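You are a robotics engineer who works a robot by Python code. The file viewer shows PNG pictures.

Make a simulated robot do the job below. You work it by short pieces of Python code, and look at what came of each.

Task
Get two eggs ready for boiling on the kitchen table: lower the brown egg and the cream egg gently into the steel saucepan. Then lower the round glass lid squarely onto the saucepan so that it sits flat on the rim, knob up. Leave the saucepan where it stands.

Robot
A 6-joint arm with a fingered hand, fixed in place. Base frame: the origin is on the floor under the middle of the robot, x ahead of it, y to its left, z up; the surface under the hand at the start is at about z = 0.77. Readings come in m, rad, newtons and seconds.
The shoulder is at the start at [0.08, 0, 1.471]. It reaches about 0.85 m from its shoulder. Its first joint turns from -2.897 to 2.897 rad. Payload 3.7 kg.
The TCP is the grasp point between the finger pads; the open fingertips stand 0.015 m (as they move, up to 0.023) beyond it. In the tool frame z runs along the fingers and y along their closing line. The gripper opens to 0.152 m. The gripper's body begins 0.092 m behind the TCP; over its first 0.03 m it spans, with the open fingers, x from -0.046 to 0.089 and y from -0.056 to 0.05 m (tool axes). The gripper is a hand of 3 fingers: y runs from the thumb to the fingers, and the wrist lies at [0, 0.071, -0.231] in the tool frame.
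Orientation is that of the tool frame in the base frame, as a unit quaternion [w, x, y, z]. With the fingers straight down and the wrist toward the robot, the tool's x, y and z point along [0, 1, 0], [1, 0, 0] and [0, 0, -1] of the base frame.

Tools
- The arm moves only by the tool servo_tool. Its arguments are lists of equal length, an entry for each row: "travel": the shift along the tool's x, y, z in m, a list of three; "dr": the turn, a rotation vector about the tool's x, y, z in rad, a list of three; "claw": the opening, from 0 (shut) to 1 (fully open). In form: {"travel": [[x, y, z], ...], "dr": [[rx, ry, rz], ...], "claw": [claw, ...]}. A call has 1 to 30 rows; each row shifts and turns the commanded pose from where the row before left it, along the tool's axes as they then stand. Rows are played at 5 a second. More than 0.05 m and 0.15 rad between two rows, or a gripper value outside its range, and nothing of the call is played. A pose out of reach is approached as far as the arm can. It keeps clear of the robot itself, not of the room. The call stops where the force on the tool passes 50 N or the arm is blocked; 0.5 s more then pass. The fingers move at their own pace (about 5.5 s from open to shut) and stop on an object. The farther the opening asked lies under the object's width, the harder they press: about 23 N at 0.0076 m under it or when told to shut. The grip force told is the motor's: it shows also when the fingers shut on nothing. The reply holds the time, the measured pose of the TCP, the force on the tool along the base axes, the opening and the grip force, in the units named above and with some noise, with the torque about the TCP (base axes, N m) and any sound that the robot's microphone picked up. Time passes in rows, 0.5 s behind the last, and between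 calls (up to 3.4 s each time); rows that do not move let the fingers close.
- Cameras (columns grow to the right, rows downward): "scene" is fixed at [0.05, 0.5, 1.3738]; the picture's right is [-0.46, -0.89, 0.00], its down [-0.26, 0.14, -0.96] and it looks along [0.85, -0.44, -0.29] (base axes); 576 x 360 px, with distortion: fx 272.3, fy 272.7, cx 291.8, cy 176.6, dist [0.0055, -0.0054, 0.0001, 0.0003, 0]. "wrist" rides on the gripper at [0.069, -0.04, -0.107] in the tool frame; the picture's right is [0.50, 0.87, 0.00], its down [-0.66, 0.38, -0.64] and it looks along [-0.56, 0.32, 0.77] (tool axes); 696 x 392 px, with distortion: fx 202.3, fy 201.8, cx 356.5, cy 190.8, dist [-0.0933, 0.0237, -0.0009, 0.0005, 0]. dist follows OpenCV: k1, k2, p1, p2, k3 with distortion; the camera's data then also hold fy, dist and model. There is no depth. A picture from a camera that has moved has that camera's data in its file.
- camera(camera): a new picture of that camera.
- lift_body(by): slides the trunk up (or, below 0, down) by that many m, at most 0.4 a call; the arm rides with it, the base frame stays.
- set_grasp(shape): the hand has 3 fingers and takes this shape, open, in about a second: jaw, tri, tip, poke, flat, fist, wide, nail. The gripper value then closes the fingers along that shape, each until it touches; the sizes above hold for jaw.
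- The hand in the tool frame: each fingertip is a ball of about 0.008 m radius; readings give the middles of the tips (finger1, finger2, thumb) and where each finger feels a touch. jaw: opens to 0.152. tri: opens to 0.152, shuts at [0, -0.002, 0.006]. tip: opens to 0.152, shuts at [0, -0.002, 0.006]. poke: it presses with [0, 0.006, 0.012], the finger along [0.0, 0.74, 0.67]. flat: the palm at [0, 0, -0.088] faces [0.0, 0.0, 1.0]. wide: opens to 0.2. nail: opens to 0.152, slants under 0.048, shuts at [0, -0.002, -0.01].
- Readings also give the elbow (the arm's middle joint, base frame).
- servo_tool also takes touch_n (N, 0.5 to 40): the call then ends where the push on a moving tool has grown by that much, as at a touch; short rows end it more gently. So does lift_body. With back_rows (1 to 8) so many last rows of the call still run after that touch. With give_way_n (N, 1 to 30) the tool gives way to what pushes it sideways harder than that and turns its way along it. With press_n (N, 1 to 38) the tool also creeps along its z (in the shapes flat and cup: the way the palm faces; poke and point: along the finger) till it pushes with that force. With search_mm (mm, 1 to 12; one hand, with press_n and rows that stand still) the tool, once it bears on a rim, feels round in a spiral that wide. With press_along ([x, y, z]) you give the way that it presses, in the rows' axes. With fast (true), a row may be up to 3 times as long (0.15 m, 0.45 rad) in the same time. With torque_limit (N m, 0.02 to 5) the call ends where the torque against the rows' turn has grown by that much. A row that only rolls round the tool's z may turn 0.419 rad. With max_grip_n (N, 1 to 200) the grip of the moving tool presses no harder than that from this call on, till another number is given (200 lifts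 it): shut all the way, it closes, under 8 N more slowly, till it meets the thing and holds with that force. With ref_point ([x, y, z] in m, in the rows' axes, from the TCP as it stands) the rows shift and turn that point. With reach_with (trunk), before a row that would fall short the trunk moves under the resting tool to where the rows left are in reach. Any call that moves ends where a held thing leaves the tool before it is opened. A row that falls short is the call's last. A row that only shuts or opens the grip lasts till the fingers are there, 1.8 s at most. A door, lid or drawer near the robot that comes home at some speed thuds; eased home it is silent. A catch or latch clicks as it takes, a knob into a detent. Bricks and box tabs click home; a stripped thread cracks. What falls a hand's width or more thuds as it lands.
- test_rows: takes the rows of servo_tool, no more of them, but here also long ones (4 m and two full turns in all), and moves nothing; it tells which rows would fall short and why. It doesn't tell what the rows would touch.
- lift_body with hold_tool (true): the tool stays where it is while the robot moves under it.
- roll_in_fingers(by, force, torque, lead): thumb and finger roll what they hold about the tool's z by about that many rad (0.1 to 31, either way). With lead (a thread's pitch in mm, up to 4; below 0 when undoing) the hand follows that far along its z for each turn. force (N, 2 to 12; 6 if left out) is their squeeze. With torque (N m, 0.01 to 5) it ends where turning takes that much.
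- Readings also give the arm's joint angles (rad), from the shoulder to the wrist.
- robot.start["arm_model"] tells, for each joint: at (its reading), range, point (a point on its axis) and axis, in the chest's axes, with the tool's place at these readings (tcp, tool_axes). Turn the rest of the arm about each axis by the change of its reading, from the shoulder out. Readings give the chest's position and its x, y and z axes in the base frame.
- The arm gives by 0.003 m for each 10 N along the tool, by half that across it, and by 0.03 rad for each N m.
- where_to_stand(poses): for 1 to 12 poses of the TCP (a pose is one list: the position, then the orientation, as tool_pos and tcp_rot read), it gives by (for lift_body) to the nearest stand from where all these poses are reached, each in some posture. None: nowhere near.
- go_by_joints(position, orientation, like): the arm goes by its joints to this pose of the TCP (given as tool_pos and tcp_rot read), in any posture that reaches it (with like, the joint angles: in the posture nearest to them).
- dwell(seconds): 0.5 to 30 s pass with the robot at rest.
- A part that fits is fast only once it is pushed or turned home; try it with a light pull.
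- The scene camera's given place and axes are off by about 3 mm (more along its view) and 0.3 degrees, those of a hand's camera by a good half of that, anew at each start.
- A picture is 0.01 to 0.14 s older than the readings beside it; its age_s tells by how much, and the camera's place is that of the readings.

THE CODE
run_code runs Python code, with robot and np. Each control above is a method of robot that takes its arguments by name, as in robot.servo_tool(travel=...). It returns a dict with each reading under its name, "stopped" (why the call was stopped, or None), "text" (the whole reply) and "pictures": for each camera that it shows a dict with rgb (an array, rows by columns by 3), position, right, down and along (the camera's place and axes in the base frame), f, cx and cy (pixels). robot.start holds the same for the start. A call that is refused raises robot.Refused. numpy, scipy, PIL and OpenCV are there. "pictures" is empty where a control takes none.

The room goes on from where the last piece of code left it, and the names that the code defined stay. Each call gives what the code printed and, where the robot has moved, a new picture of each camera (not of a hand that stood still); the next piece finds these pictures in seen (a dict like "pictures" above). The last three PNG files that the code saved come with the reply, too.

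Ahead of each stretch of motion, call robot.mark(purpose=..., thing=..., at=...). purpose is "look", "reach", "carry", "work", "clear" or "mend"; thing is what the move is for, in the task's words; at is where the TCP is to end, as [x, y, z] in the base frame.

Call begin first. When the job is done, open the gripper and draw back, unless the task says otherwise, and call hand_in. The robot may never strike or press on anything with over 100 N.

Request:
begin()

```text
The code runs in /workdir/runs/start0.
clock: 0.0
tool_pos: [0.5262, -0.2867, 1.1104]
tcp_rot: [0.0, 0.708, 0.707, 0.0]
wrist_force: [0.4, -0.3, 0.3]
ft_torque: [0.03, 0.01, 0.02]
grip_width: 0.1519
grip_force: 0.0
shape: jaw
fingertips: [[0.0722, 0.0415, 0.0059], [-0.0733, 0.0417, 0.0069], [0.0001, -0.0841, 0.0066]]
joint angles: [0.506, 1.319, 0.0, 0.082, -0.351, -2.011, -0.555]
elbow: [0.3768, -0.1654, 1.4209]
trunk travel left (down, up): [-0.831, 0.009]
chest position: [0.0001, 0.0002, 1.4703]
chest axes: [[1.0, 0.0, 0.0], [0.0, 1.0, 0.0001], [0.0, -0.0001, 1.0]]
at 0 s; pictures: scene, wrist
```

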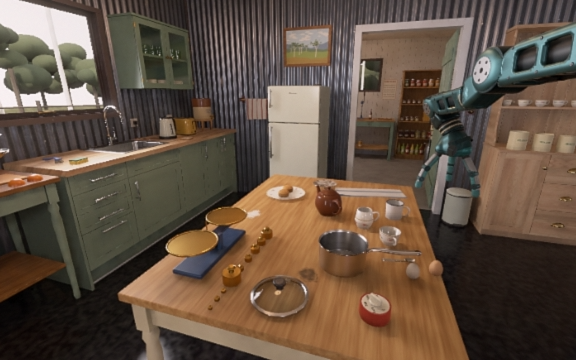

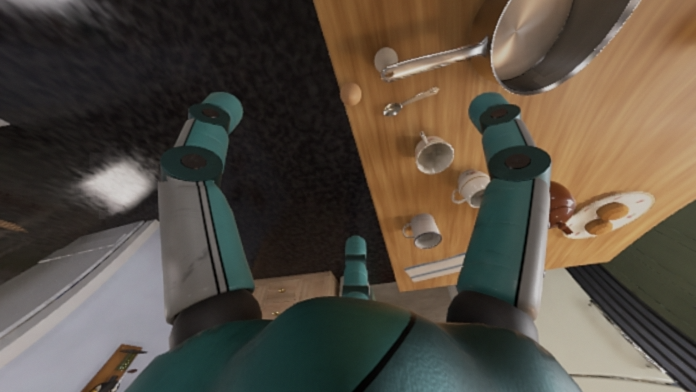

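```python
import cv2, json
from PIL import Image
S=robot.start
print(S.keys())
for k,v in S.items():
    if k not in('pictures',): print(k, v)
for c,p in S['pictures'].items():
    print(c,{k:v for k,v in p.items() if k!='rgb'})
def crop(p,x0,y0,x1,y1,s,name):
    im=Image.fromarray(np.asarray(p['rgb']).astype(np.uint8)).crop((x0,y0,x1,y1)).resize(((x1-x0)*s,(y1-y0)*s),Image.BICUBIC); im.save(name)
crop(S['pictures']['scene'],230,170,470,340,6,'a.png')
crop(S['pictures']['wrist'],320,0,660,260,4,'b.png')
```

```text
dict_keys(['stopped', 'text', 'clock', 'tool_pos', 'tcp_rot', 'wrist_force', 'ft_torque', 'grip_width', 'grip_force', 'shape', 'fingertips', 'joint angles', 'elbow', 'trunk travel left (down, up)', 'chest position', 'chest axes', 'pictures', 'arm_model'])
stopped None
text clock: 0.0
tool_pos: [0.5262, -0.2867, 1.1104]
tcp_rot: [0.0, 0.708, 0.707, 0.0]
wrist_force: [0.4, -0.3, 0.3]
ft_torque: [0.03, 0.01, 0.02]
grip_width: 0.1519
grip_force: 0.0
shape: jaw
fingertips: [[0.0722, 0.0415, 0.0059], [-0.0733, 0.0417, 0.0069], [0.0001, -0.0841, 0.0066]]
joint angles: [0.506, 1.319, 0.0, 0.082, -0.351, -2.011, -0.555]
elbow: [0.3768, -0.1654, 1.4209]
trunk travel left (down, up): [-0.831, 0.009]
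chest position: [0.0001, 0.0002, 1.4703]
chest axes: [[1.0, 0.0, 0.0], [0.0, 1.0, 0.0001], [0.0, -0.0001, 1.0]]
clock 0.0
tool_pos [0.5262, -0.2867, 1.1104]
tcp_rot [0.0, 0.708, 0.707, 0.0]
wrist_force [0.4, -0.3, 0.3]
ft_torque [0.03, 0.01, 0.02]
grip_width 0.1519
grip_force 0.0
shape jaw
fingertips [[0.0722, 0.0415, 0.0059], [-0.0733, 0.0417, 0.0069], [0.0001, -0.0841, 0.0066]]
joint angles [0.506, 1.319, 0.0, 0.082, -0.351, -2.011, -0.555]
elbow [0.3768, -0.1654, 1.4209]
trunk travel left (down, up) [-0.831, 0.009]
chest position [0.0001, 0.0002, 1.4703]
chest axes [[1.0, 0.0, 0.0], [0.0, 1.0, 0.0001], [0.0, -0.0001, 1.0]]
arm_model {'at': [0.5058, 1.32034, 0.0, 0.08151, -0.35133, -2.0101, -0.55589], 'range': [[-2.86234, 2.86234], [-1.15192, 2.16421], [0.0, 0.0], [0.03491, 2.56563], [-2.86234, 2.86234], [-2.00713, 0.95993], [-3.00197, 3.00197]], 'point': [[0.0799, 0.0002, 0.0983], [0.0799, 0.0002, 0.0001], [0.1667, -0.0479, -0.0253], [0.3768, -0.1643, -0.0506], [0.4438, -0.2014, -0.0992], [0.5973, -0.2864, -0.1291], [0.5523, -0.2864, -0.1827]], 'axis': [[0.0, -0.0001, -1.0], [-0.4846, -0.8748, 0.0001], [0.0, 0.0, 0.0], [-0.4846, -0.8748, 0.0001], [0.8623, -0.4777, -0.1681], [-0.4043, -0.8494, 0.3393], [-0.6426, -0.0001, -0.7662]], 'slides': [False, False, False, False, False, False, False], 'tcp': [0.5266, -0.2865, -0.3597], 'tool_axes': [[0.0001, 1.0, -0.0002], [1.0, -0.0001, 0.0002], [0.0002, -0.0002, -1.0]]}
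scene {'position': array([0.05  , 0.5   , 1.3738]), 'right': array([-0.4621, -0.8868,  0.    ]), 'down': array([-0.2608,  0.1359, -0.9558]), 'along': array([ 0.8476, -0.4417, -0.2941]), 'f': 272.3, 'cx': 291.8, 'cy': 176.6, 'fy': 272.7, 'dist': array([ 0.0055, -0.0054,  0.0001,  0.0003,  0.    ]), 'model': 'radial', 'age_s': 0.071}
wrist {'position': array([ 0.489 , -0.2168,  1.2194]), 'right': array([ 8.666e-01,  4.991e-01, -6.000e-04]), 'down': array([ 0.382 , -0.6624,  0.6443]), 'along': array([ 0.3212, -0.5586, -0.7647]), 'f': 202.3, 'cx': 356.5, 'cy': 190.8, 'fy': 201.8, 'dist': array([-0.0933,  0.0237, -0.0009,  0.0005,  0.    ]), 'model': 'radial', 'age_s': 0.05}
at 0 s; pictures: a.png, b.png
```

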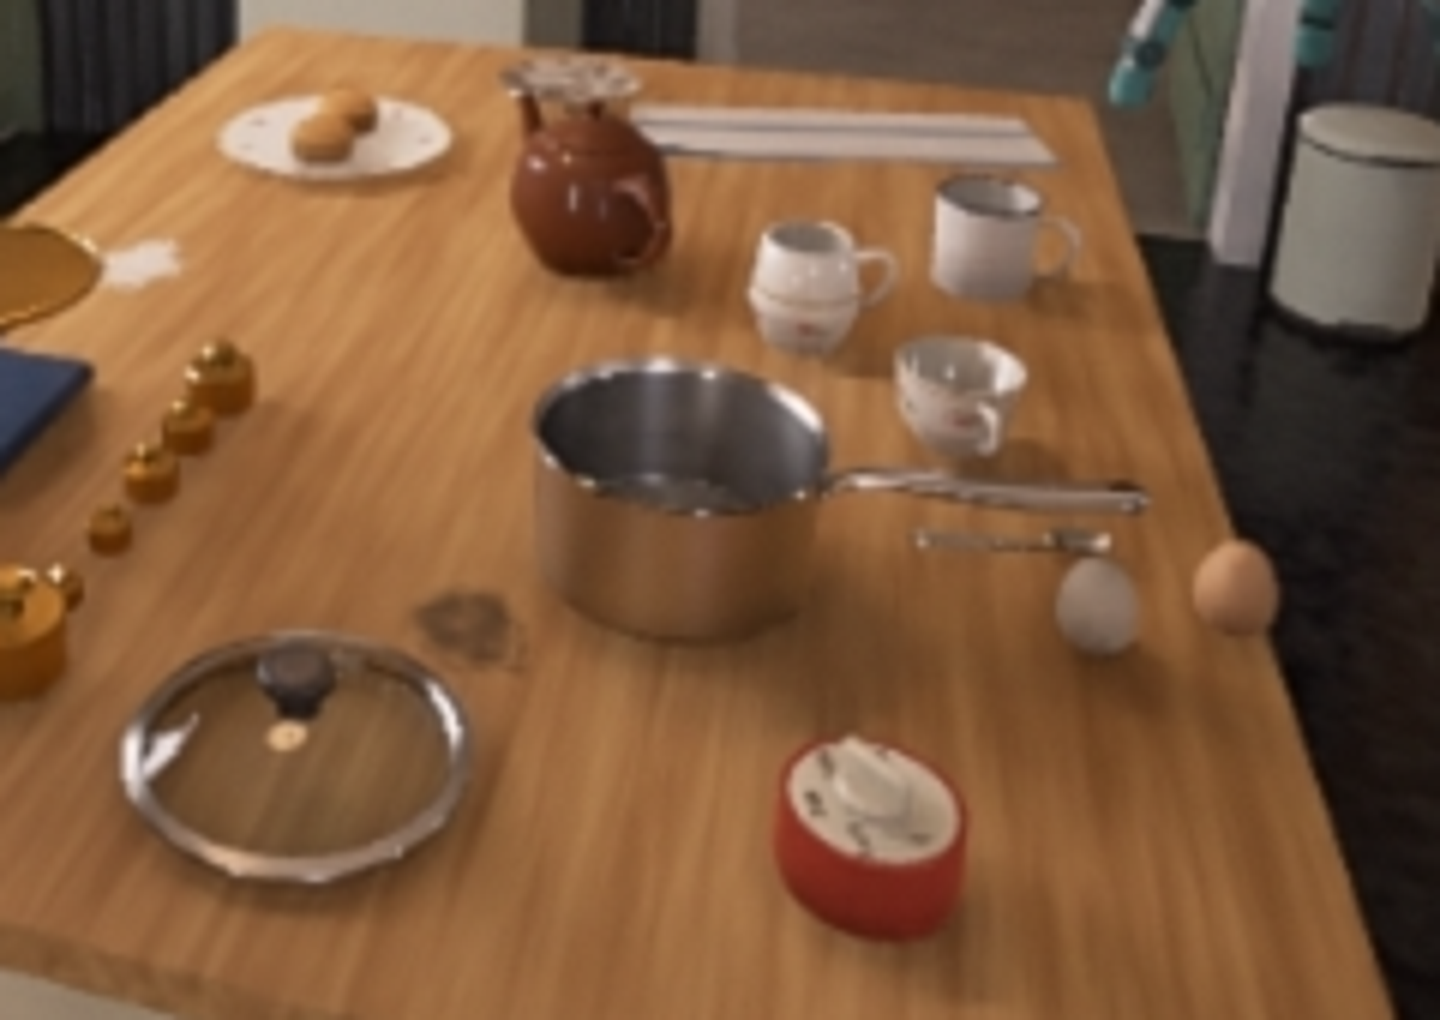

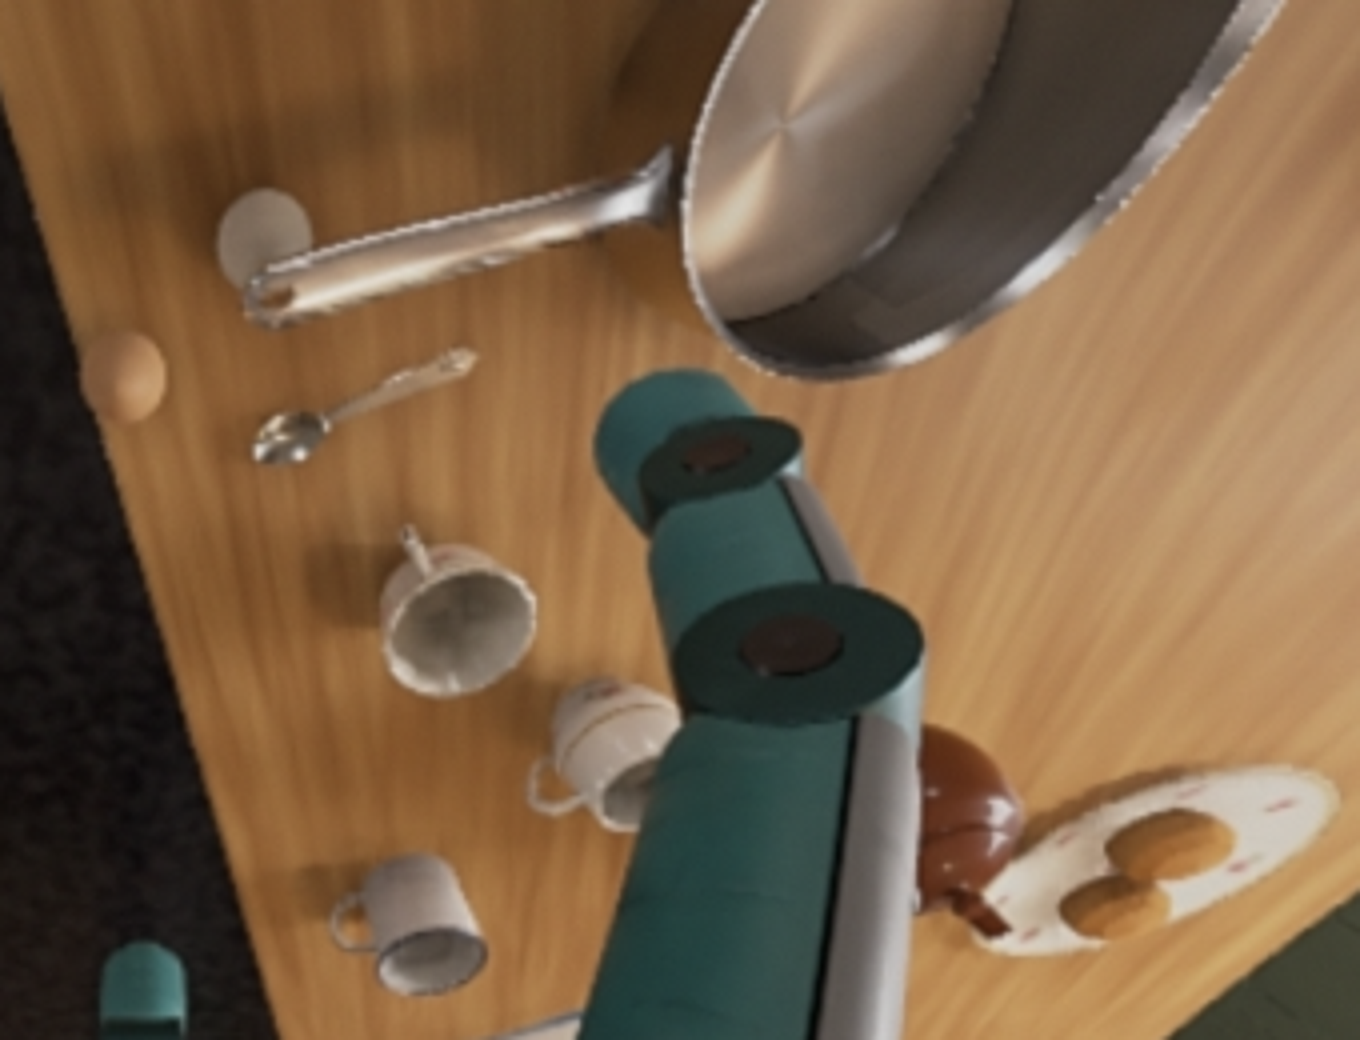

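```python
from scipy.spatial.transform import Rotation as Rot
from scipy.optimize import least_squares
def Kd(p): return np.array([[p['f'],0,p['cx']],[0,p['fy'],p['cy']],[0,0,1.]]),np.array(p['dist'],float)
def Rc(p): return np.array([p['right'],p['down'],p['along']],float)
def ray(p,u,v):
    K,d=Kd(p)
    x=cv2.undistortPointsIter(np.array([[[u,v]]],float),K,d,None,None,(3,100,1e-9))[0,0]
    r=Rc(p).T@np.array([x[0],x[1],1]); return r/np.linalg.norm(r)
def proj(p,X):
    K,d=Kd(p); X=np.atleast_2d(X).astype(float)
    Xc=(X-np.array(p['position']))@Rc(p).T
    return cv2.projectPoints(Xc,np.zeros(3),np.zeros(3),K,d)[0][:,0]
def onz(p,u,v,z):
    r=ray(p,u,v); o=np.array(p['position']); return o+r*(z-o[2])/r[2]
def tri(obs):
    A=np.zeros((3,3));b=np.zeros(3)
    for p,u,v in obs:
        r=ray(p,u,v);M=np.eye(3)-np.outer(r,r);A+=M;b+=M@np.array(p['position'])
    X=np.linalg.solve(A,b)
    return X,[np.round(proj(p,X)[0]-[u,v],2) for p,u,v in obs]
sc=S['pictures']['scene'];wr=S['pictures']['wrist']
def a(u,v): return (230+(u+.5)/6-.5,170+(v+.5)/6-.5)
def b(u,v): return (320+(u+.5)/4-.5,(v+.5)/4-.5)
print('brown',tri([(sc,*a(1236,586)),(wr,*b(125,376))]))
print('cream',tri([(sc,*a(1097,605)),(wr,*b(264,238))]))
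print('handle end',tri([(sc,*a(1125,490)),(wr,*b(278,296))]))
print('spoon bowl',tri([(sc,*a(1082,541)),(wr,*b(290,437))]))
print('spoon end',tri([(sc,*a(917,541)),(wr,*b(477,356))]))
print('cup rim',tri([(sc,*a(961,368)),(wr,*b(459,631))]))
print('mug rim',tri([(sc,*a(989,196)),(wr,*b(432,961))]))
for z in(0.76,0.77): print(onz(sc,*a(296,760),z),onz(sc,*a(296,665),z+.05))
crop(sc,395,245,455,290,20,'a.png')
crop(wr,330,35,420,120,12,'b.png')
crop(sc,240,265,320,325,16,'c.png')
```

```text
brown (array([ 0.53314983, -0.31125871,  0.80083993]), [array([0.78, 0.2 ]), array([ 1.23, -0.05])])
cream (array([ 0.55847309, -0.22764523,  0.79923048]), [array([0.86, 0.36]), array([1.55, 0.05])])
handle end (array([ 0.56251551, -0.24018046,  0.8678019 ]), [array([0.45, 0.19]), array([0.92, 0.05])])
spoon bowl (array([ 0.62723016, -0.29994449,  0.77743506]), [array([0.48, 0.22]), array([0.82, 0.07])])
spoon end (array([ 0.68602888, -0.21745314,  0.76974964]), [array([-0.31, -0.22]), array([-0.63, -0.08])])
cup rim (array([ 0.76024561, -0.33000646,  0.82530316]), [array([0.45, 0.34]), array([0.96, 0.28])])
mug rim (array([ 0.94783099, -0.55837866,  0.83994057]), [array([0.42, 0.41]), array([0.83, 0.46])])
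[0.70003137 0.20719182 0.76      ] [0.710299   0.20164673 0.81      ]
[0.68944109 0.21196224 0.77      ] [0.69858741 0.20693856 0.82      ]
at 0 s; pictures: a.png, b.png, c.png
```

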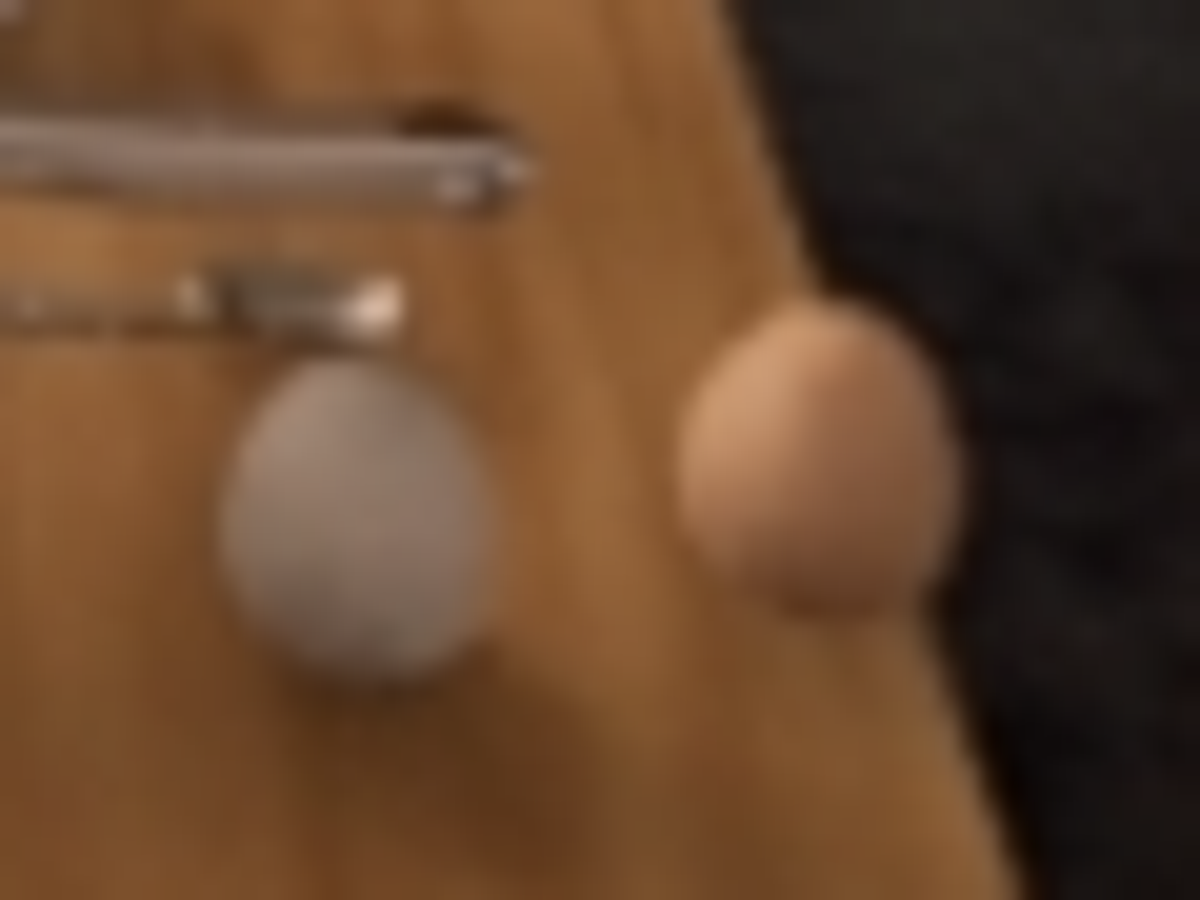

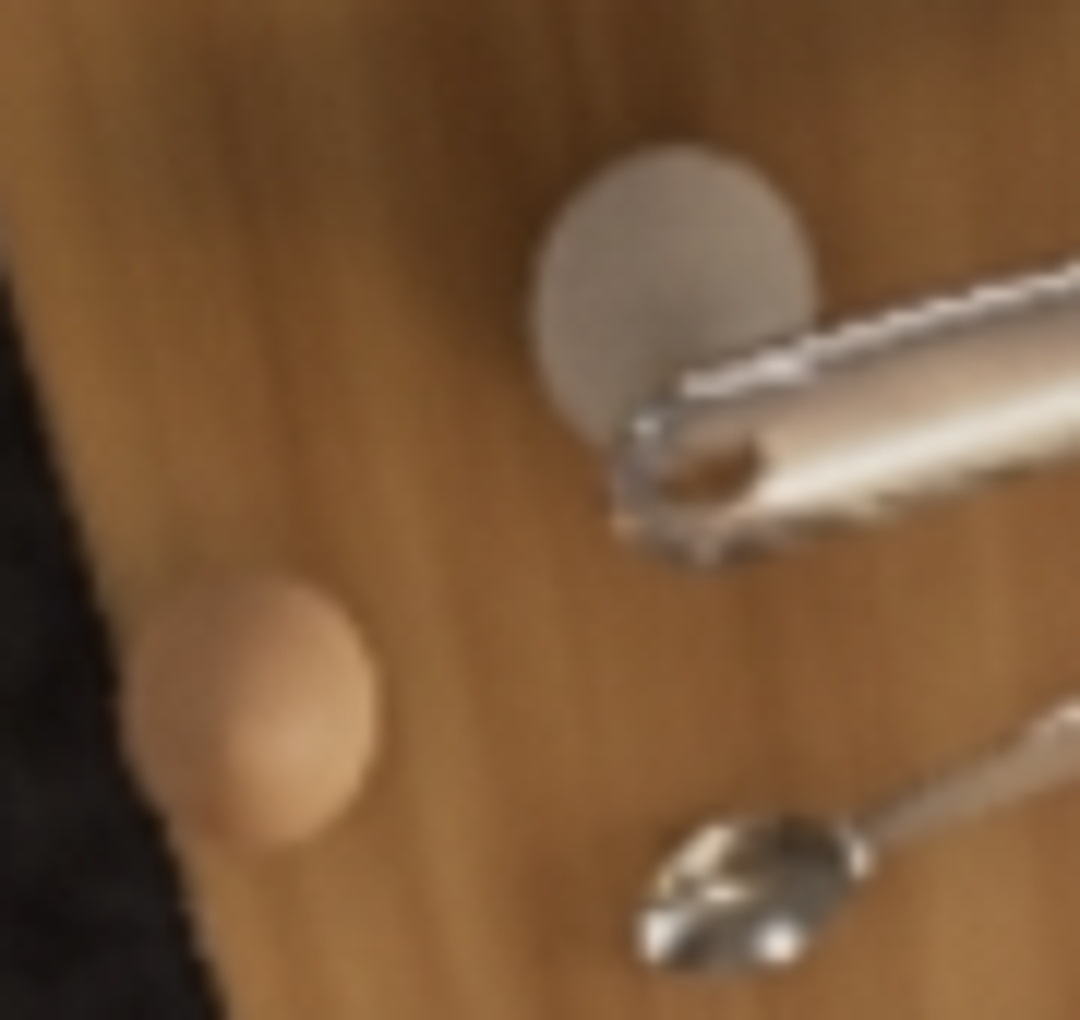

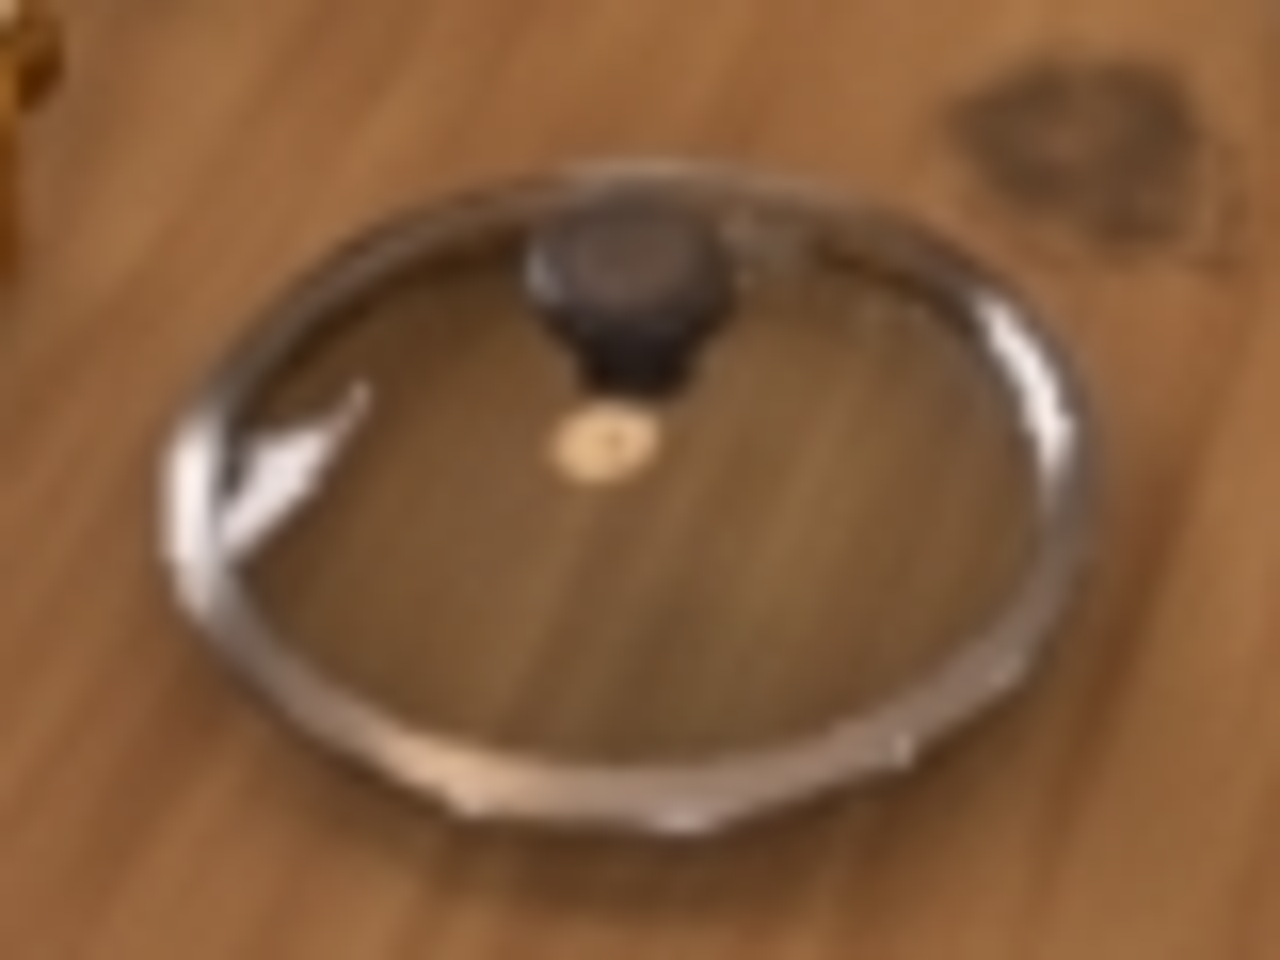

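```python
def avg(cam,n=8):
    ps=[robot.camera(camera=cam) for _ in range(n)]
    ps=[q['pictures'][cam] for q in ps]
    p=dict(ps[-1]); p['rgb']=np.mean([np.asarray(q['rgb'],float) for q in ps],0)
    for k in('position','right','down','along'): p[k]=np.mean([q[k] for q in ps],0)
    return p
sc0=avg('scene');wr0=avg('wrist')
print({k:v for k,v in wr0.items() if k!='rgb'})
crop(sc0,400,70,520,210,8,'a.png')
crop(sc0,310,220,430,290,12,'b.png')
crop(wr0,470,0,650,110,8,'c.png')
```

```text
{'position': array([ 0.489 , -0.2168,  1.2194]), 'right': array([ 8.666e-01,  4.991e-01, -6.000e-04]), 'down': array([ 0.382 , -0.6624,  0.6443]), 'along': array([ 0.3212, -0.5586, -0.7647]), 'f': 202.3, 'cx': 356.5, 'cy': 190.8, 'fy': 201.8, 'dist': array([-0.0933,  0.0237, -0.0009,  0.0005,  0.    ]), 'model': 'radial', 'age_s': 0.05}
at 0 s; pictures: a.png, b.png, c.png
```

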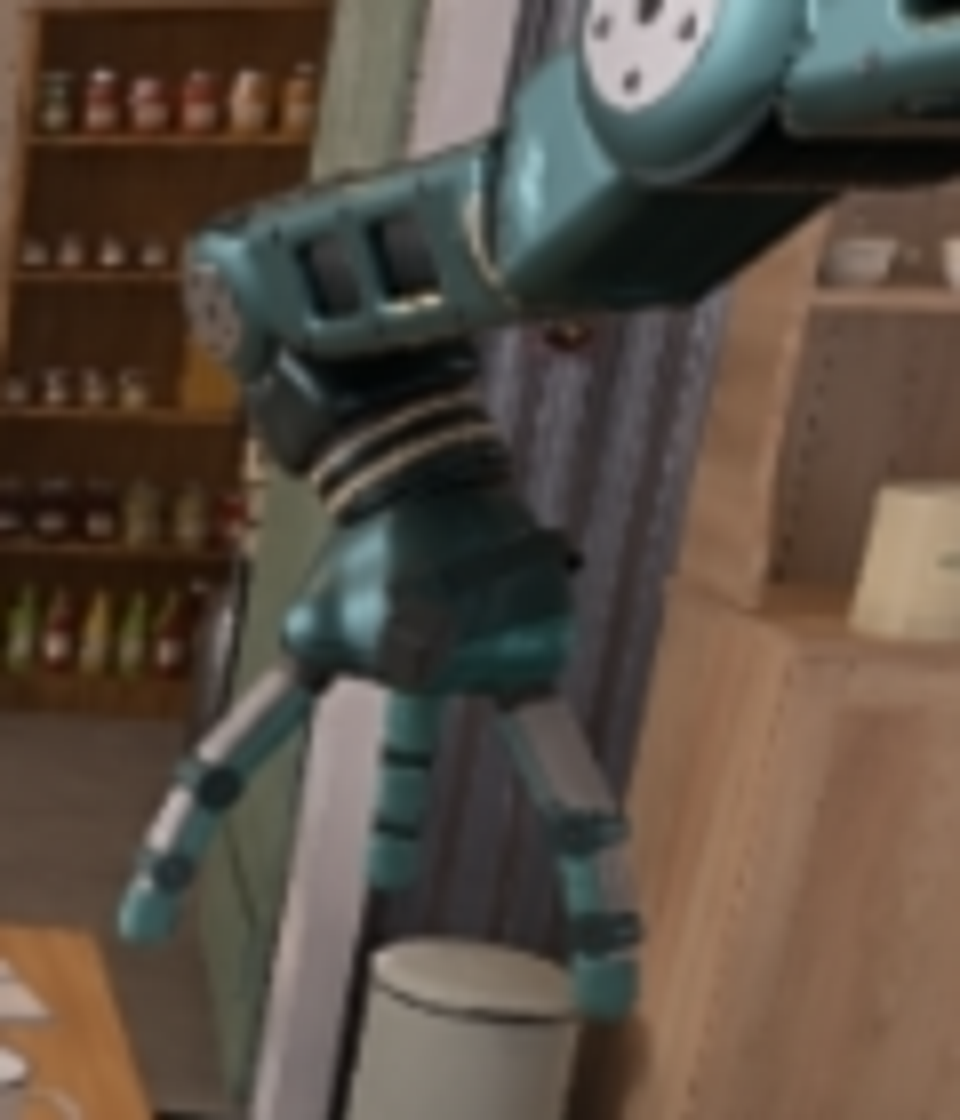

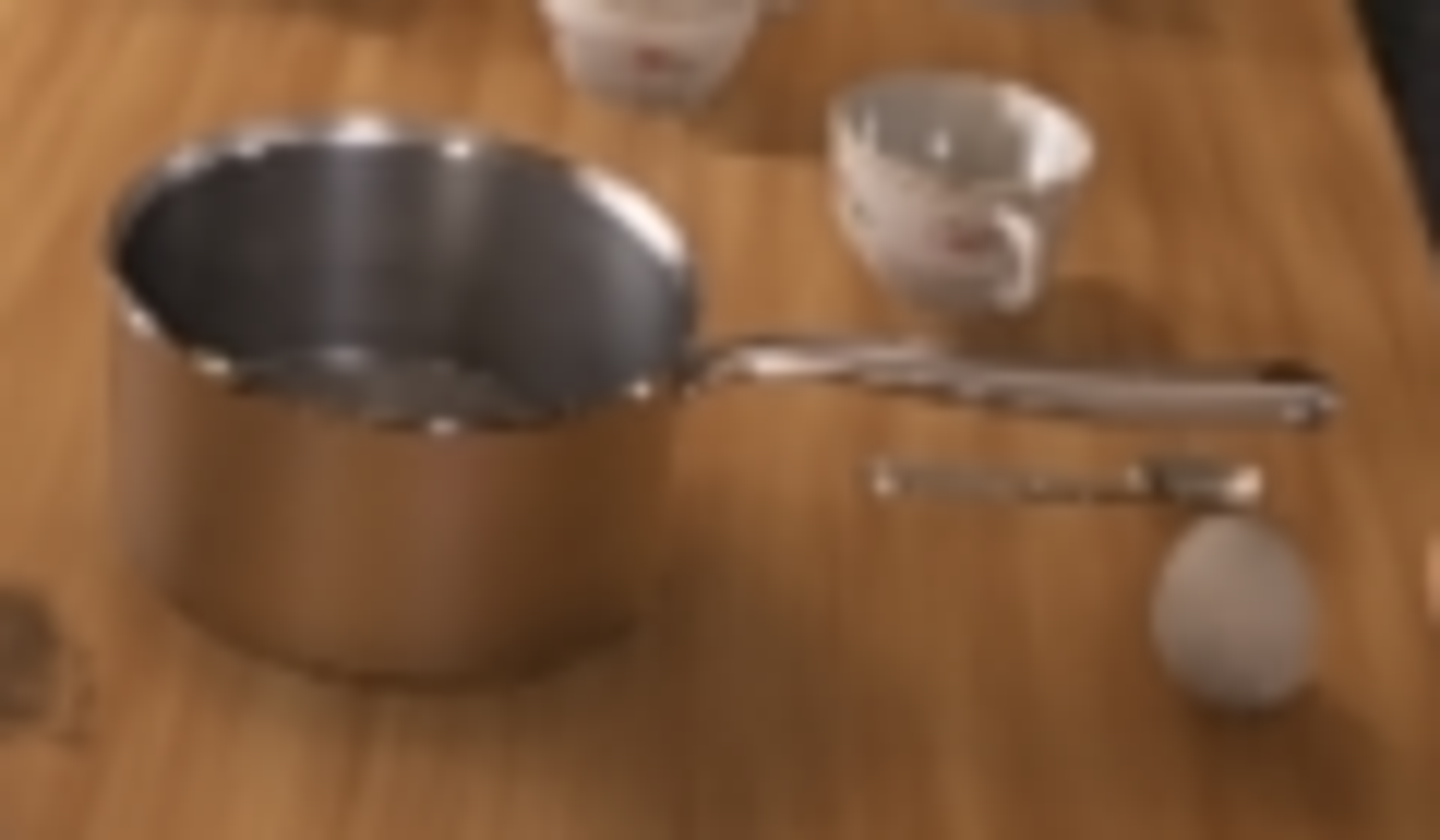

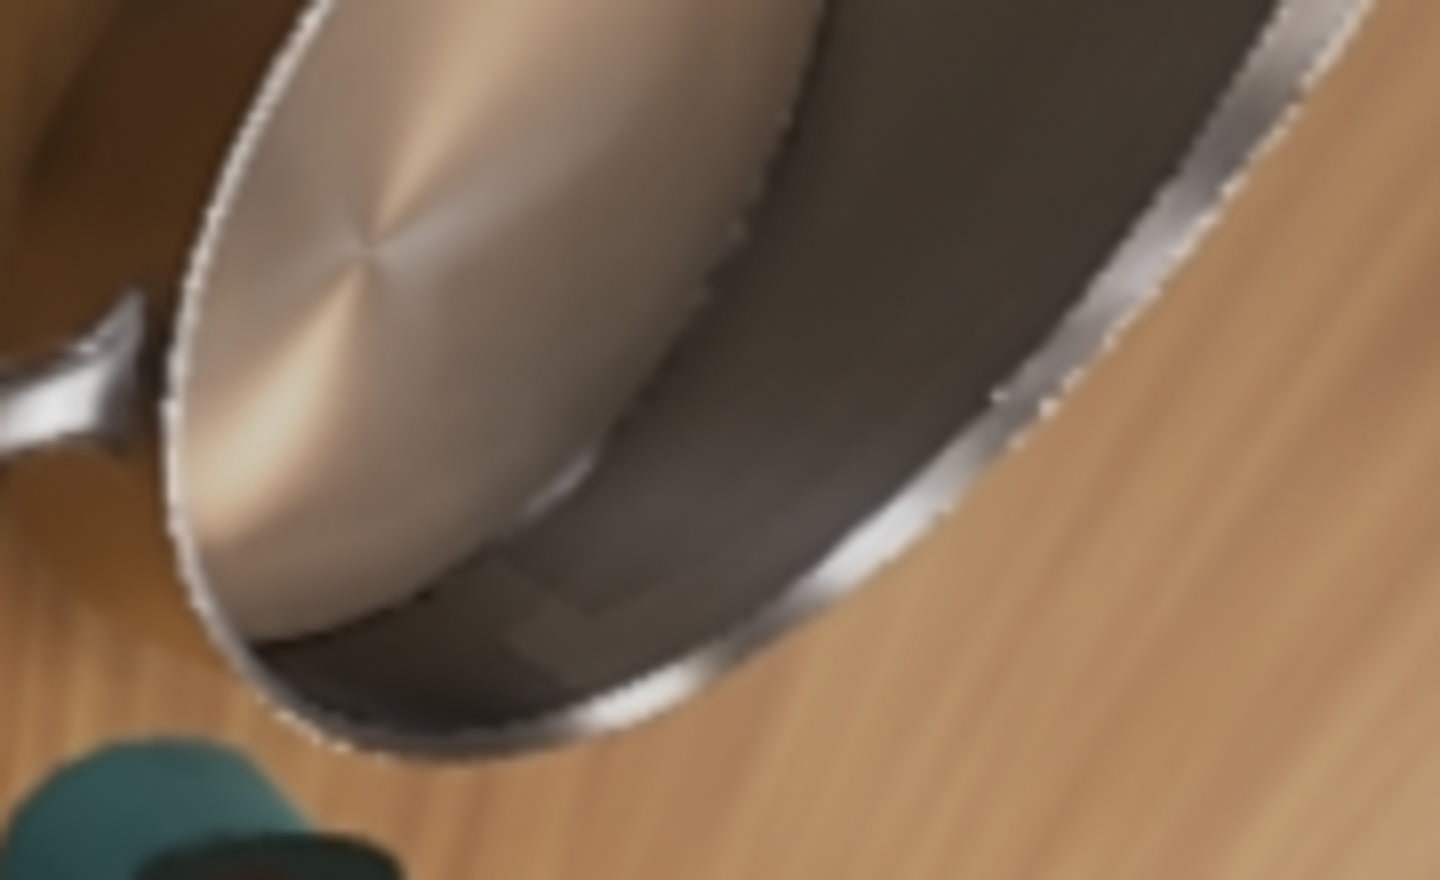

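```python
def un(x0,y0,s): return lambda u,v:(x0+(u+.5)/s-.5,y0+(v+.5)/s-.5)
def circ(c,r,n=720):
    t=np.linspace(0,2*np.pi,n); return np.c_[c[0]+r*np.cos(t),c[1]+r*np.sin(t),np.full(n,c[2])]
def cres(p,pts,c,r):
    P=proj(p,circ(c,r,1440)); out=[]
    for q in pts:
        i=np.argmin(np.linalg.norm(P[:-1]-q,axis=1)); t=P[i+1]-P[i]; t/=np.linalg.norm(t); d=np.array(q)-P[i]
        out.append(t[0]*d[1]-t[1]*d[0])
    return out
def fitcirc(obs,x0,z=None):
    def f(x):
        return np.concatenate([cres(p,pts,[x[0],x[1],x[2] if z is None else z],x[3]) for p,pts in obs])
    s=least_squares(f,x0,diff_step=1e-4); return np.round(s.x,4),np.round(np.std(s.fun),2)
f=un(310,220,12); rs=[f(*q) for q in[(105,240),(130,190),(185,150),(260,127),(360,118),(460,132),(580,168),(660,218),(700,290),(685,358),(640,398),(540,428),(440,432),(320,416),(210,376),(135,324)]]
f=un(470,0,8); rw=[f(*q) for q in[(310,2),(250,110),(200,230),(170,350),(163,470),(180,590),(240,685),(330,748),(450,765),(600,742),(740,675),(900,560),(1050,415),(1160,295),(1280,135),(1372,5)]]
print('rim',fitcirc([(sc0,rs),(wr0,rw)],[0.72,-0.05,0.86,0.09]))
for z in(0.772,0.776,0.78):print('bottom centre',onz(wr0,*f(368,248),z))
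g=un(240,265,16); ls=[g(*q) for q in[(162,500),(190,400),(280,290),(420,200),(640,155),(850,190),(1000,270),(1095,420),(1085,570),(1020,680),(900,765),(690,830),(470,812),(300,730),(190,610)]]
for z in(0.775,0.78,0.785):print('lid',z,fitcirc([(sc0,ls)],[0.69,0.21,0.78,0.09],z))
for z in (.81,.82,.83): print('knob',onz(sc0,*g(632,255),z))
print('table edge',[onz(wr0,*b(*q),0.77).round(3) for q in[(0,90),(110,480),(280,1035)]],[onz(sc0,*a(*q),0.77).round(3) for q in[(1392,1015),(1280,680),(1140,240)]])
print('timer',onz(sc0,*a(872,800),0.81))
print('handle root',tri([(sc0,*un(310,220,12)(770,358)),(wr0,*b(600,205))]))
# hand geometry
def Rq(q): return Rot.from_quat([q[1],q[2],q[3],q[0]]).as_matrix()
R0=Rq(S['tcp_rot']);P0=np.array(S['tool_pos'])
h=un(400,70,8)
for nm,s_,w_ in[('f1 tip',(145,918),(488,110)),('f1 dist',(172,870),(497,113)),('f1 mid',(218,787),(518,162)),('th tip',(603,990),(222,112)),('th dist',(598,930),(210,114)),('th mid',(577,830),(192,161))]:
    X,e=tri([(sc0,*h(*s_)),(wr0,*w_)]);print(nm,(R0.T@(X-P0)).round(4),e)
for t in S['fingertips']:
    X=P0+R0@t; print(proj(wr0,X),(proj(sc0,X)-[400,70]+.5)*8)
crop(wr0,140,70,580,392,3,'a.png')
```

```text
rim (array([ 0.7382, -0.0669,  0.8607,  0.0907]), np.float64(0.34))
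bottom centre [ 0.73717703 -0.06713151  0.772     ]
bottom centre [ 0.7349582  -0.06846962  0.776     ]
bottom centre [ 0.73273936 -0.06980774  0.78      ]
lid 0.775 (array([0.6954, 0.2074, 1.8461, 0.0916]), np.float64(0.24))
lid 0.78 (array([0.69  , 0.2099, 0.78  , 0.0908]), np.float64(0.24))
lid 0.785 (array([0.6846, 0.2123, 0.78  , 0.0901]), np.float64(0.24))
knob [0.70990706 0.20143196 0.81      ]
knob [0.69820243 0.2067276  0.82      ]
knob [0.6864978  0.21202324 0.83      ]
table edge [array([ 0.426, -0.239,  0.77 ]), array([ 0.554, -0.373,  0.77 ]), array([ 0.978, -0.793,  0.77 ])] [array([ 0.334, -0.14 ,  0.77 ]), array([ 0.494, -0.298,  0.77 ]), array([ 0.934, -0.74 ,  0.77 ])]
timer [0.4989308  0.00290995 0.81      ]
handle root (array([ 0.66012319, -0.1461009 ,  0.84559815]), [array([0.92, 0.73]), array([2.52, 0.36])])
f1 tip [0.0771 0.0476 0.006 ] [array([0.3 , 0.27]), array([2.05, 0.61])]
f1 dist [ 0.0776  0.038  -0.0154] [array([0.49, 0.47]), array([4.18, 1.31])]
f1 mid [ 0.0674  0.033  -0.0487] [array([0.09, 0.14]), array([1.3 , 0.66])]
th tip [ 0.0038 -0.0823  0.0023] [array([ 1.25, -0.52]), array([ 5.85, -2.15])]
th dist [ 0.0121 -0.0794 -0.0194] [array([ 0.59, -0.28]), array([ 3.46, -1.32])]
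th mid [ 0.0143 -0.0673 -0.0527] [array([ 0.59, -0.42]), array([ 5.14, -2.9 ])]
[[476.76129941 112.32458159]] [[170.34996512 922.99296585]]
[[353.24747855 242.79186676]] [[410.01637673 872.51405887]]
[[227.38268034 111.61132851]] [[622.83513487 997.75174431]]
at 0 s; pictures: a.png
```

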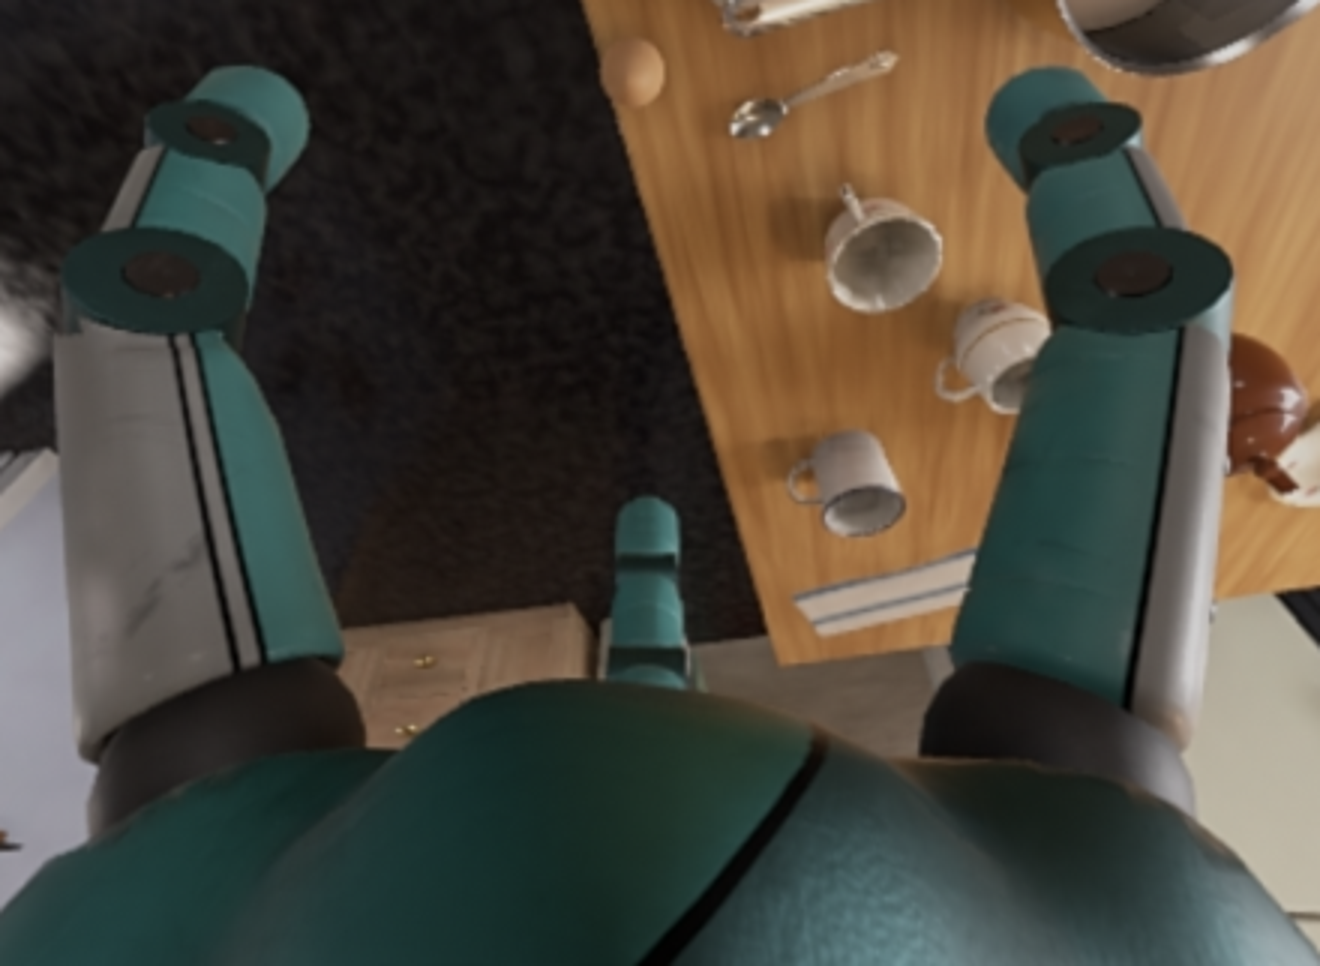

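```python
from scipy.interpolate import PchipInterpolator
Rdown=np.array([[0,1,0],[1,0,0],[0,0,-1.]])
def ori(yaw,tilt=0,lean=0):
    # yaw about base z (deg); wrist leans by tilt (deg) toward base azimuth lean (deg)
    l=np.radians(lean); ax=np.array([-np.sin(l),np.cos(l),0])
    return Rot.from_rotvec(ax*np.radians(tilt)).as_matrix()@Rot.from_euler('z',yaw,degrees=True).as_matrix()@Rdown
AM=S['arm_model'];CH=np.array(S['chest position'])
def fk(q):
    R=np.eye(3);t=np.zeros(3);pts=[]
    for i in range(7):
        pt=np.array(AM['point'][i]);pts.append(R@pt+t+CH)
        Ri=Rot.from_rotvec(np.array(AM['axis'][i])*(q[i]-AM['at'][i])).as_matrix()
        t=t+R@(pt-Ri@pt);R=R@Ri
    return R@np.array(AM['tcp'])+t+CH,R@np.array(AM['tool_axes']).T,np.array(pts)
def ik(P,R,q0):
    def f(q):
        p,r,_=fk(q);return np.r_[p-P,0.3*Rot.from_matrix(r@R.T).as_rotvec(),1e-4*(q-q0)]
    s=least_squares(f,np.array(q0,float));return s.x,np.linalg.norm(s.fun[:6])
last=S
def pose(r=None):
    r=r or last; return np.array(r['tool_pos'],float),Rq(r['tcp_rot'])
def to_rows(P,R,Ps,Rs,cl):
    tr=[];dr=[]
    for p,r in zip(Ps,Rs):
        tr.append((R.T@(p-P)).tolist());dr.append(Rot.from_matrix(R.T@r).as_rotvec().tolist());P,R=p,r
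    return dict(travel=tr,dr=dr,claw=[float(c) for c in cl])
def path(wps,P=None,R=None):
    # wps: list of (rows, pos, rot); smooth, starts and ends at rest
    if P is None: P,R=pose()
    T=np.r_[0,np.cumsum([w[0] for w in wps])]
    X=np.array([np.r_[P,0,0,0]]+[np.r_[w[1],Rot.from_matrix(w[2]@R.T).as_rotvec()] for w in wps])
    sp=PchipInterpolator(np.r_[-1,T,T[-1]+1],np.vstack([X[0],X,X[-1]]))
    Y=sp(np.arange(1,T[-1]+1))
    return P,R,Y[:,:3],[Rot.from_rotvec(y[3:]).as_matrix()@R for y in Y]
def rows(wps,claw):
    P,R,Ps,Rs=path(wps)
    return to_rows(P,R,Ps,Rs,[claw]*len(Ps) if np.isscalar(claw) else claw)
def run(rw,**k):
    global last
    last=robot.servo_tool(**rw,**k); print('stopped:',last['stopped']);print(last['text']); return last
q=np.array(AM['at'])
for nm,P,R in[('pre',[.53,-.311,.9],ori(60)),('brown',[.53,-.311,.8],ori(60)),('over pan',[.75,-.05,.93],ori(60)),('pan',[.75,-.05,.8],ori(60)),('pan0',[.75,-.05,.8],ori(0)),('pan90',[.75,-.05,.8],ori(90)),('cream',[.556,-.228,.8],ori(45,25,210)),('lid',[.69,.21,.82],ori(60)),('lid on',[.738,-.067,.91],ori(60))]:
    q,e=ik(np.array(P),R,q);print(nm,q.round(2),round(e,4))
CAM0=np.array([0.0693,-0.04,-0.107])
print('given cam in tool',R0.T@(wr0['position']-P0))
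wn=dict(wr0);wn['position']=P0+R0@CAM0
for t in S['fingertips']: print(proj(wn,P0+R0@t))
```

```text
pre [ 0.48  0.9  -0.    0.24 -0.74 -1.22 -1.23] 0.0296
brown [ 0.49  0.76 -0.    0.24 -0.8  -1.04 -1.1 ] 0.0803
over pan [-0.01  1.03 -0.    0.24 -0.58 -1.41 -0.89] 0.1312
pan [ 0.    0.86 -0.    0.24 -0.6  -1.21 -0.78] 0.1862
pan0 [ 0.07  0.89 -0.    0.24 -0.04 -1.45 -0.06] 0.2078
pan90 [-0.01  0.84 -0.    0.24 -0.8  -0.97 -1.11] 0.1661
cream [ 0.48  0.73 -0.    0.24 -0.38 -0.93 -0.99] 0.0436
lid [-0.39  0.89 -0.    0.24 -0.4  -1.4  -0.52] 0.1703
lid on [ 0.02  0.99 -0.    0.24 -0.6  -1.38 -0.89] 0.1297
given cam in tool [ 0.06984735 -0.03729876 -0.109     ]
[[482.1445193  115.18554217]]
[[355.9513021  245.05832195]]
[[230.47865214 114.13409291]]
at 0 s; pictures: none, as the robot has not moved
```

```python
def quat(R):
    x=Rot.from_matrix(R).as_quat();return [x[3],x[0],x[1],x[2]]
PL=[('pre',[.53,-.311,.93],ori(60)),('brown',[.53,-.311,.8],ori(60)),('over pan',[.76,-.045,.94],ori(60)),('pan',[.76,-.045,.8],ori(60)),('pan0',[.76,-.045,.8],ori(0)),('pan90',[.76,-.045,.8],ori(90)),('cream',[.556,-.228,.8],ori(45,25,210)),('cream out',[.50,-.26,.93],ori(45,25,210)),('lid',[.69,.21,.82],ori(60)),('lid up',[.69,.21,.96],ori(60)),('lid on',[.738,-.067,.91],ori(60))]
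print(robot.where_to_stand(poses=[list(P)+quat(R) for _,P,R in PL])['text'])
for by in(-.2,-.25,-.3,-.35,-.4):
    print(by);q=np.array([.5,1,0,.8,-.5,-1.2,-1])
    for nm,P,R in PL:
        q,e=ik(np.array(P)-[0,0,by],R,np.r_[q[:3],max(q[3],.8),q[4:]]);print('  ',nm,q.round(2),round(e,4))
```

```text
by: None
-0.2
   pre [ 0.48  0.91 -0.    1.06 -0.75 -1.91 -1.81] 0.0
   brown [ 0.48  0.89 -0.    0.62 -0.7  -1.55 -1.49] 0.0
   over pan [-0.02  1.33 -0.    0.24 -0.6  -1.73 -1.06] 0.09
   pan [-0.02  1.12  0.    0.24 -0.58 -1.52 -0.94] 0.1169
   pan0 [ 0.06  1.14  0.    0.24 -0.04 -1.79 -0.06] 0.143
   pan90 [-0.03  1.11  0.    0.24 -0.72 -1.25 -1.33] 0.0921
   cream [ 0.49  0.63  0.    1.16 -0.3  -1.76 -1.29] 0.0
   cream out [ 0.6   0.67  0.    1.6  -0.36 -2.19 -1.58] 0.0
   lid [-0.4   1.15  0.    0.24 -0.41 -1.75 -0.64] 0.0992
   lid up [-0.4   1.36  0.    0.24 -0.45 -1.98 -0.74] 0.0758
   lid on [ 0.01  1.28 -0.    0.24 -0.6  -1.7  -1.07] 0.0768
-0.25
   pre [ 0.48  0.98  0.    1.12 -0.78 -2.   -1.9 ] 0.0
   brown [ 0.48  0.86  0.    0.86 -0.71 -1.72 -1.63] 0.0
   over pan [-0.02  1.4   0.    0.24 -0.61 -1.8  -1.11] 0.0858
   pan [-0.02  1.19  0.    0.24 -0.58 -1.59 -0.98] 0.1047
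   pan0 [ 0.06  1.21 -0.    0.24 -0.04 -1.87 -0.06] 0.1317
   pan90 [-0.03  1.18 -0.    0.24 -0.71 -1.33 -1.38] 0.0791
   cream [ 0.49  0.66 -0.    1.29 -0.32 -1.92 -1.35] 0.0
   cream out [ 0.6   0.76 -0.    1.65 -0.4  -2.32 -1.64] 0.0
   lid [-0.4   1.22 -0.    0.24 -0.42 -1.83 -0.68] 0.0883
   lid up [-0.4   1.43 -0.    0.24 -0.47 -2.05 -0.78] 0.073
   lid on [ 0.01  1.35 -0.    0.24 -0.61 -1.77 -1.12] 0.0708
-0.3
   pre [ 0.48  1.06  0.    1.15 -0.82 -2.07 -1.98] 0.0
   brown [ 0.48  0.89  0.    1.   -0.73 -1.84 -1.75] 0.0
   over pan [-0.02  1.47  0.    0.24 -0.62 -1.86 -1.15] 0.0845
   pan [-0.02  1.27  0.    0.24 -0.59 -1.67 -1.03] 0.0954
   pan0 [ 0.06  1.28 -0.    0.24 -0.04 -1.96 -0.07] 0.1231
   pan90 [-0.03  1.25 -0.    0.24 -0.7  -1.4  -1.44] 0.0691
   cream [ 0.49  0.71 -0.    1.39 -0.34 -2.06 -1.4 ] 0.0
   cream out [ 0.6   0.86 -0.    1.66 -0.45 -2.42 -1.71] 0.0
   lid [-0.4   1.3  -0.    0.24 -0.44 -1.91 -0.71] 0.0802
   lid up [-0.4   1.51 -0.    0.24 -0.49 -2.12 -0.82] 0.073
   lid on [ 0.01  1.43 -0.    0.24 -0.63 -1.84 -1.16] 0.0677
-0.35
   pre [ 0.48  1.15 -0.    1.14 -0.86 -2.13 -2.06] 0.0
   brown [ 0.48  0.94 -0.    1.09 -0.76 -1.95 -1.84] 0.0
   over pan [-0.02  1.55 -0.    0.24 -0.64 -1.92 -1.2 ] 0.0861
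   pan [-0.02  1.34 -0.    0.24 -0.6  -1.74 -1.07] 0.0889
   pan0 [ 0.06  1.35  0.    0.24 -0.05 -2.04 -0.07] 0.1173
   pan90 [-0.03  1.33 -0.    0.24 -0.69 -1.47 -1.49] 0.0621
   cream [ 0.49  0.78 -0.    1.45 -0.37 -2.19 -1.45] 0.0
   cream out [ 0.6   0.97 -0.    1.65 -0.51 -2.51 -1.78] 0.0
   lid [-0.4   1.37 -0.    0.24 -0.45 -1.99 -0.75] 0.075
   lid up [-0.4   1.58 -0.    0.24 -0.51 -2.18 -0.86] 0.076
   lid on [ 0.01  1.5  -0.    0.24 -0.64 -1.9  -1.21] 0.0676
-0.4
   pre [ 0.48  1.26  0.    1.09 -0.89 -2.17 -2.12] 0.0
   brown [ 0.48  1.01  0.    1.14 -0.8  -2.03 -1.93] 0.0
   over pan [-0.03  1.62 -0.    0.24 -0.66 -1.97 -1.24] 0.0906
   pan [-0.02  1.41 -0.    0.24 -0.61 -1.81 -1.12] 0.0853
   pan0 [ 0.06  1.43 -0.    0.24 -0.05 -2.12 -0.07] 0.1143
   pan90 [-0.04  1.41 -0.    0.24 -0.69 -1.54 -1.54] 0.0581
   cream [ 0.49  0.87 -0.    1.49 -0.4  -2.3  -1.51] 0.0
   cream out [ 0.6   1.1  -0.    1.61 -0.57 -2.58 -1.86] 0.0
   lid [-0.4   1.45  0.    0.24 -0.47 -2.06 -0.79] 0.0728
   lid up [-0.4   1.66  0.    0.24 -0.54 -2.23 -0.9 ] 0.082
   lid on [ 0.01  1.58  0.    0.24 -0.66 -1.95 -1.26] 0.0704
at 0 s; pictures: scene, wrist
```

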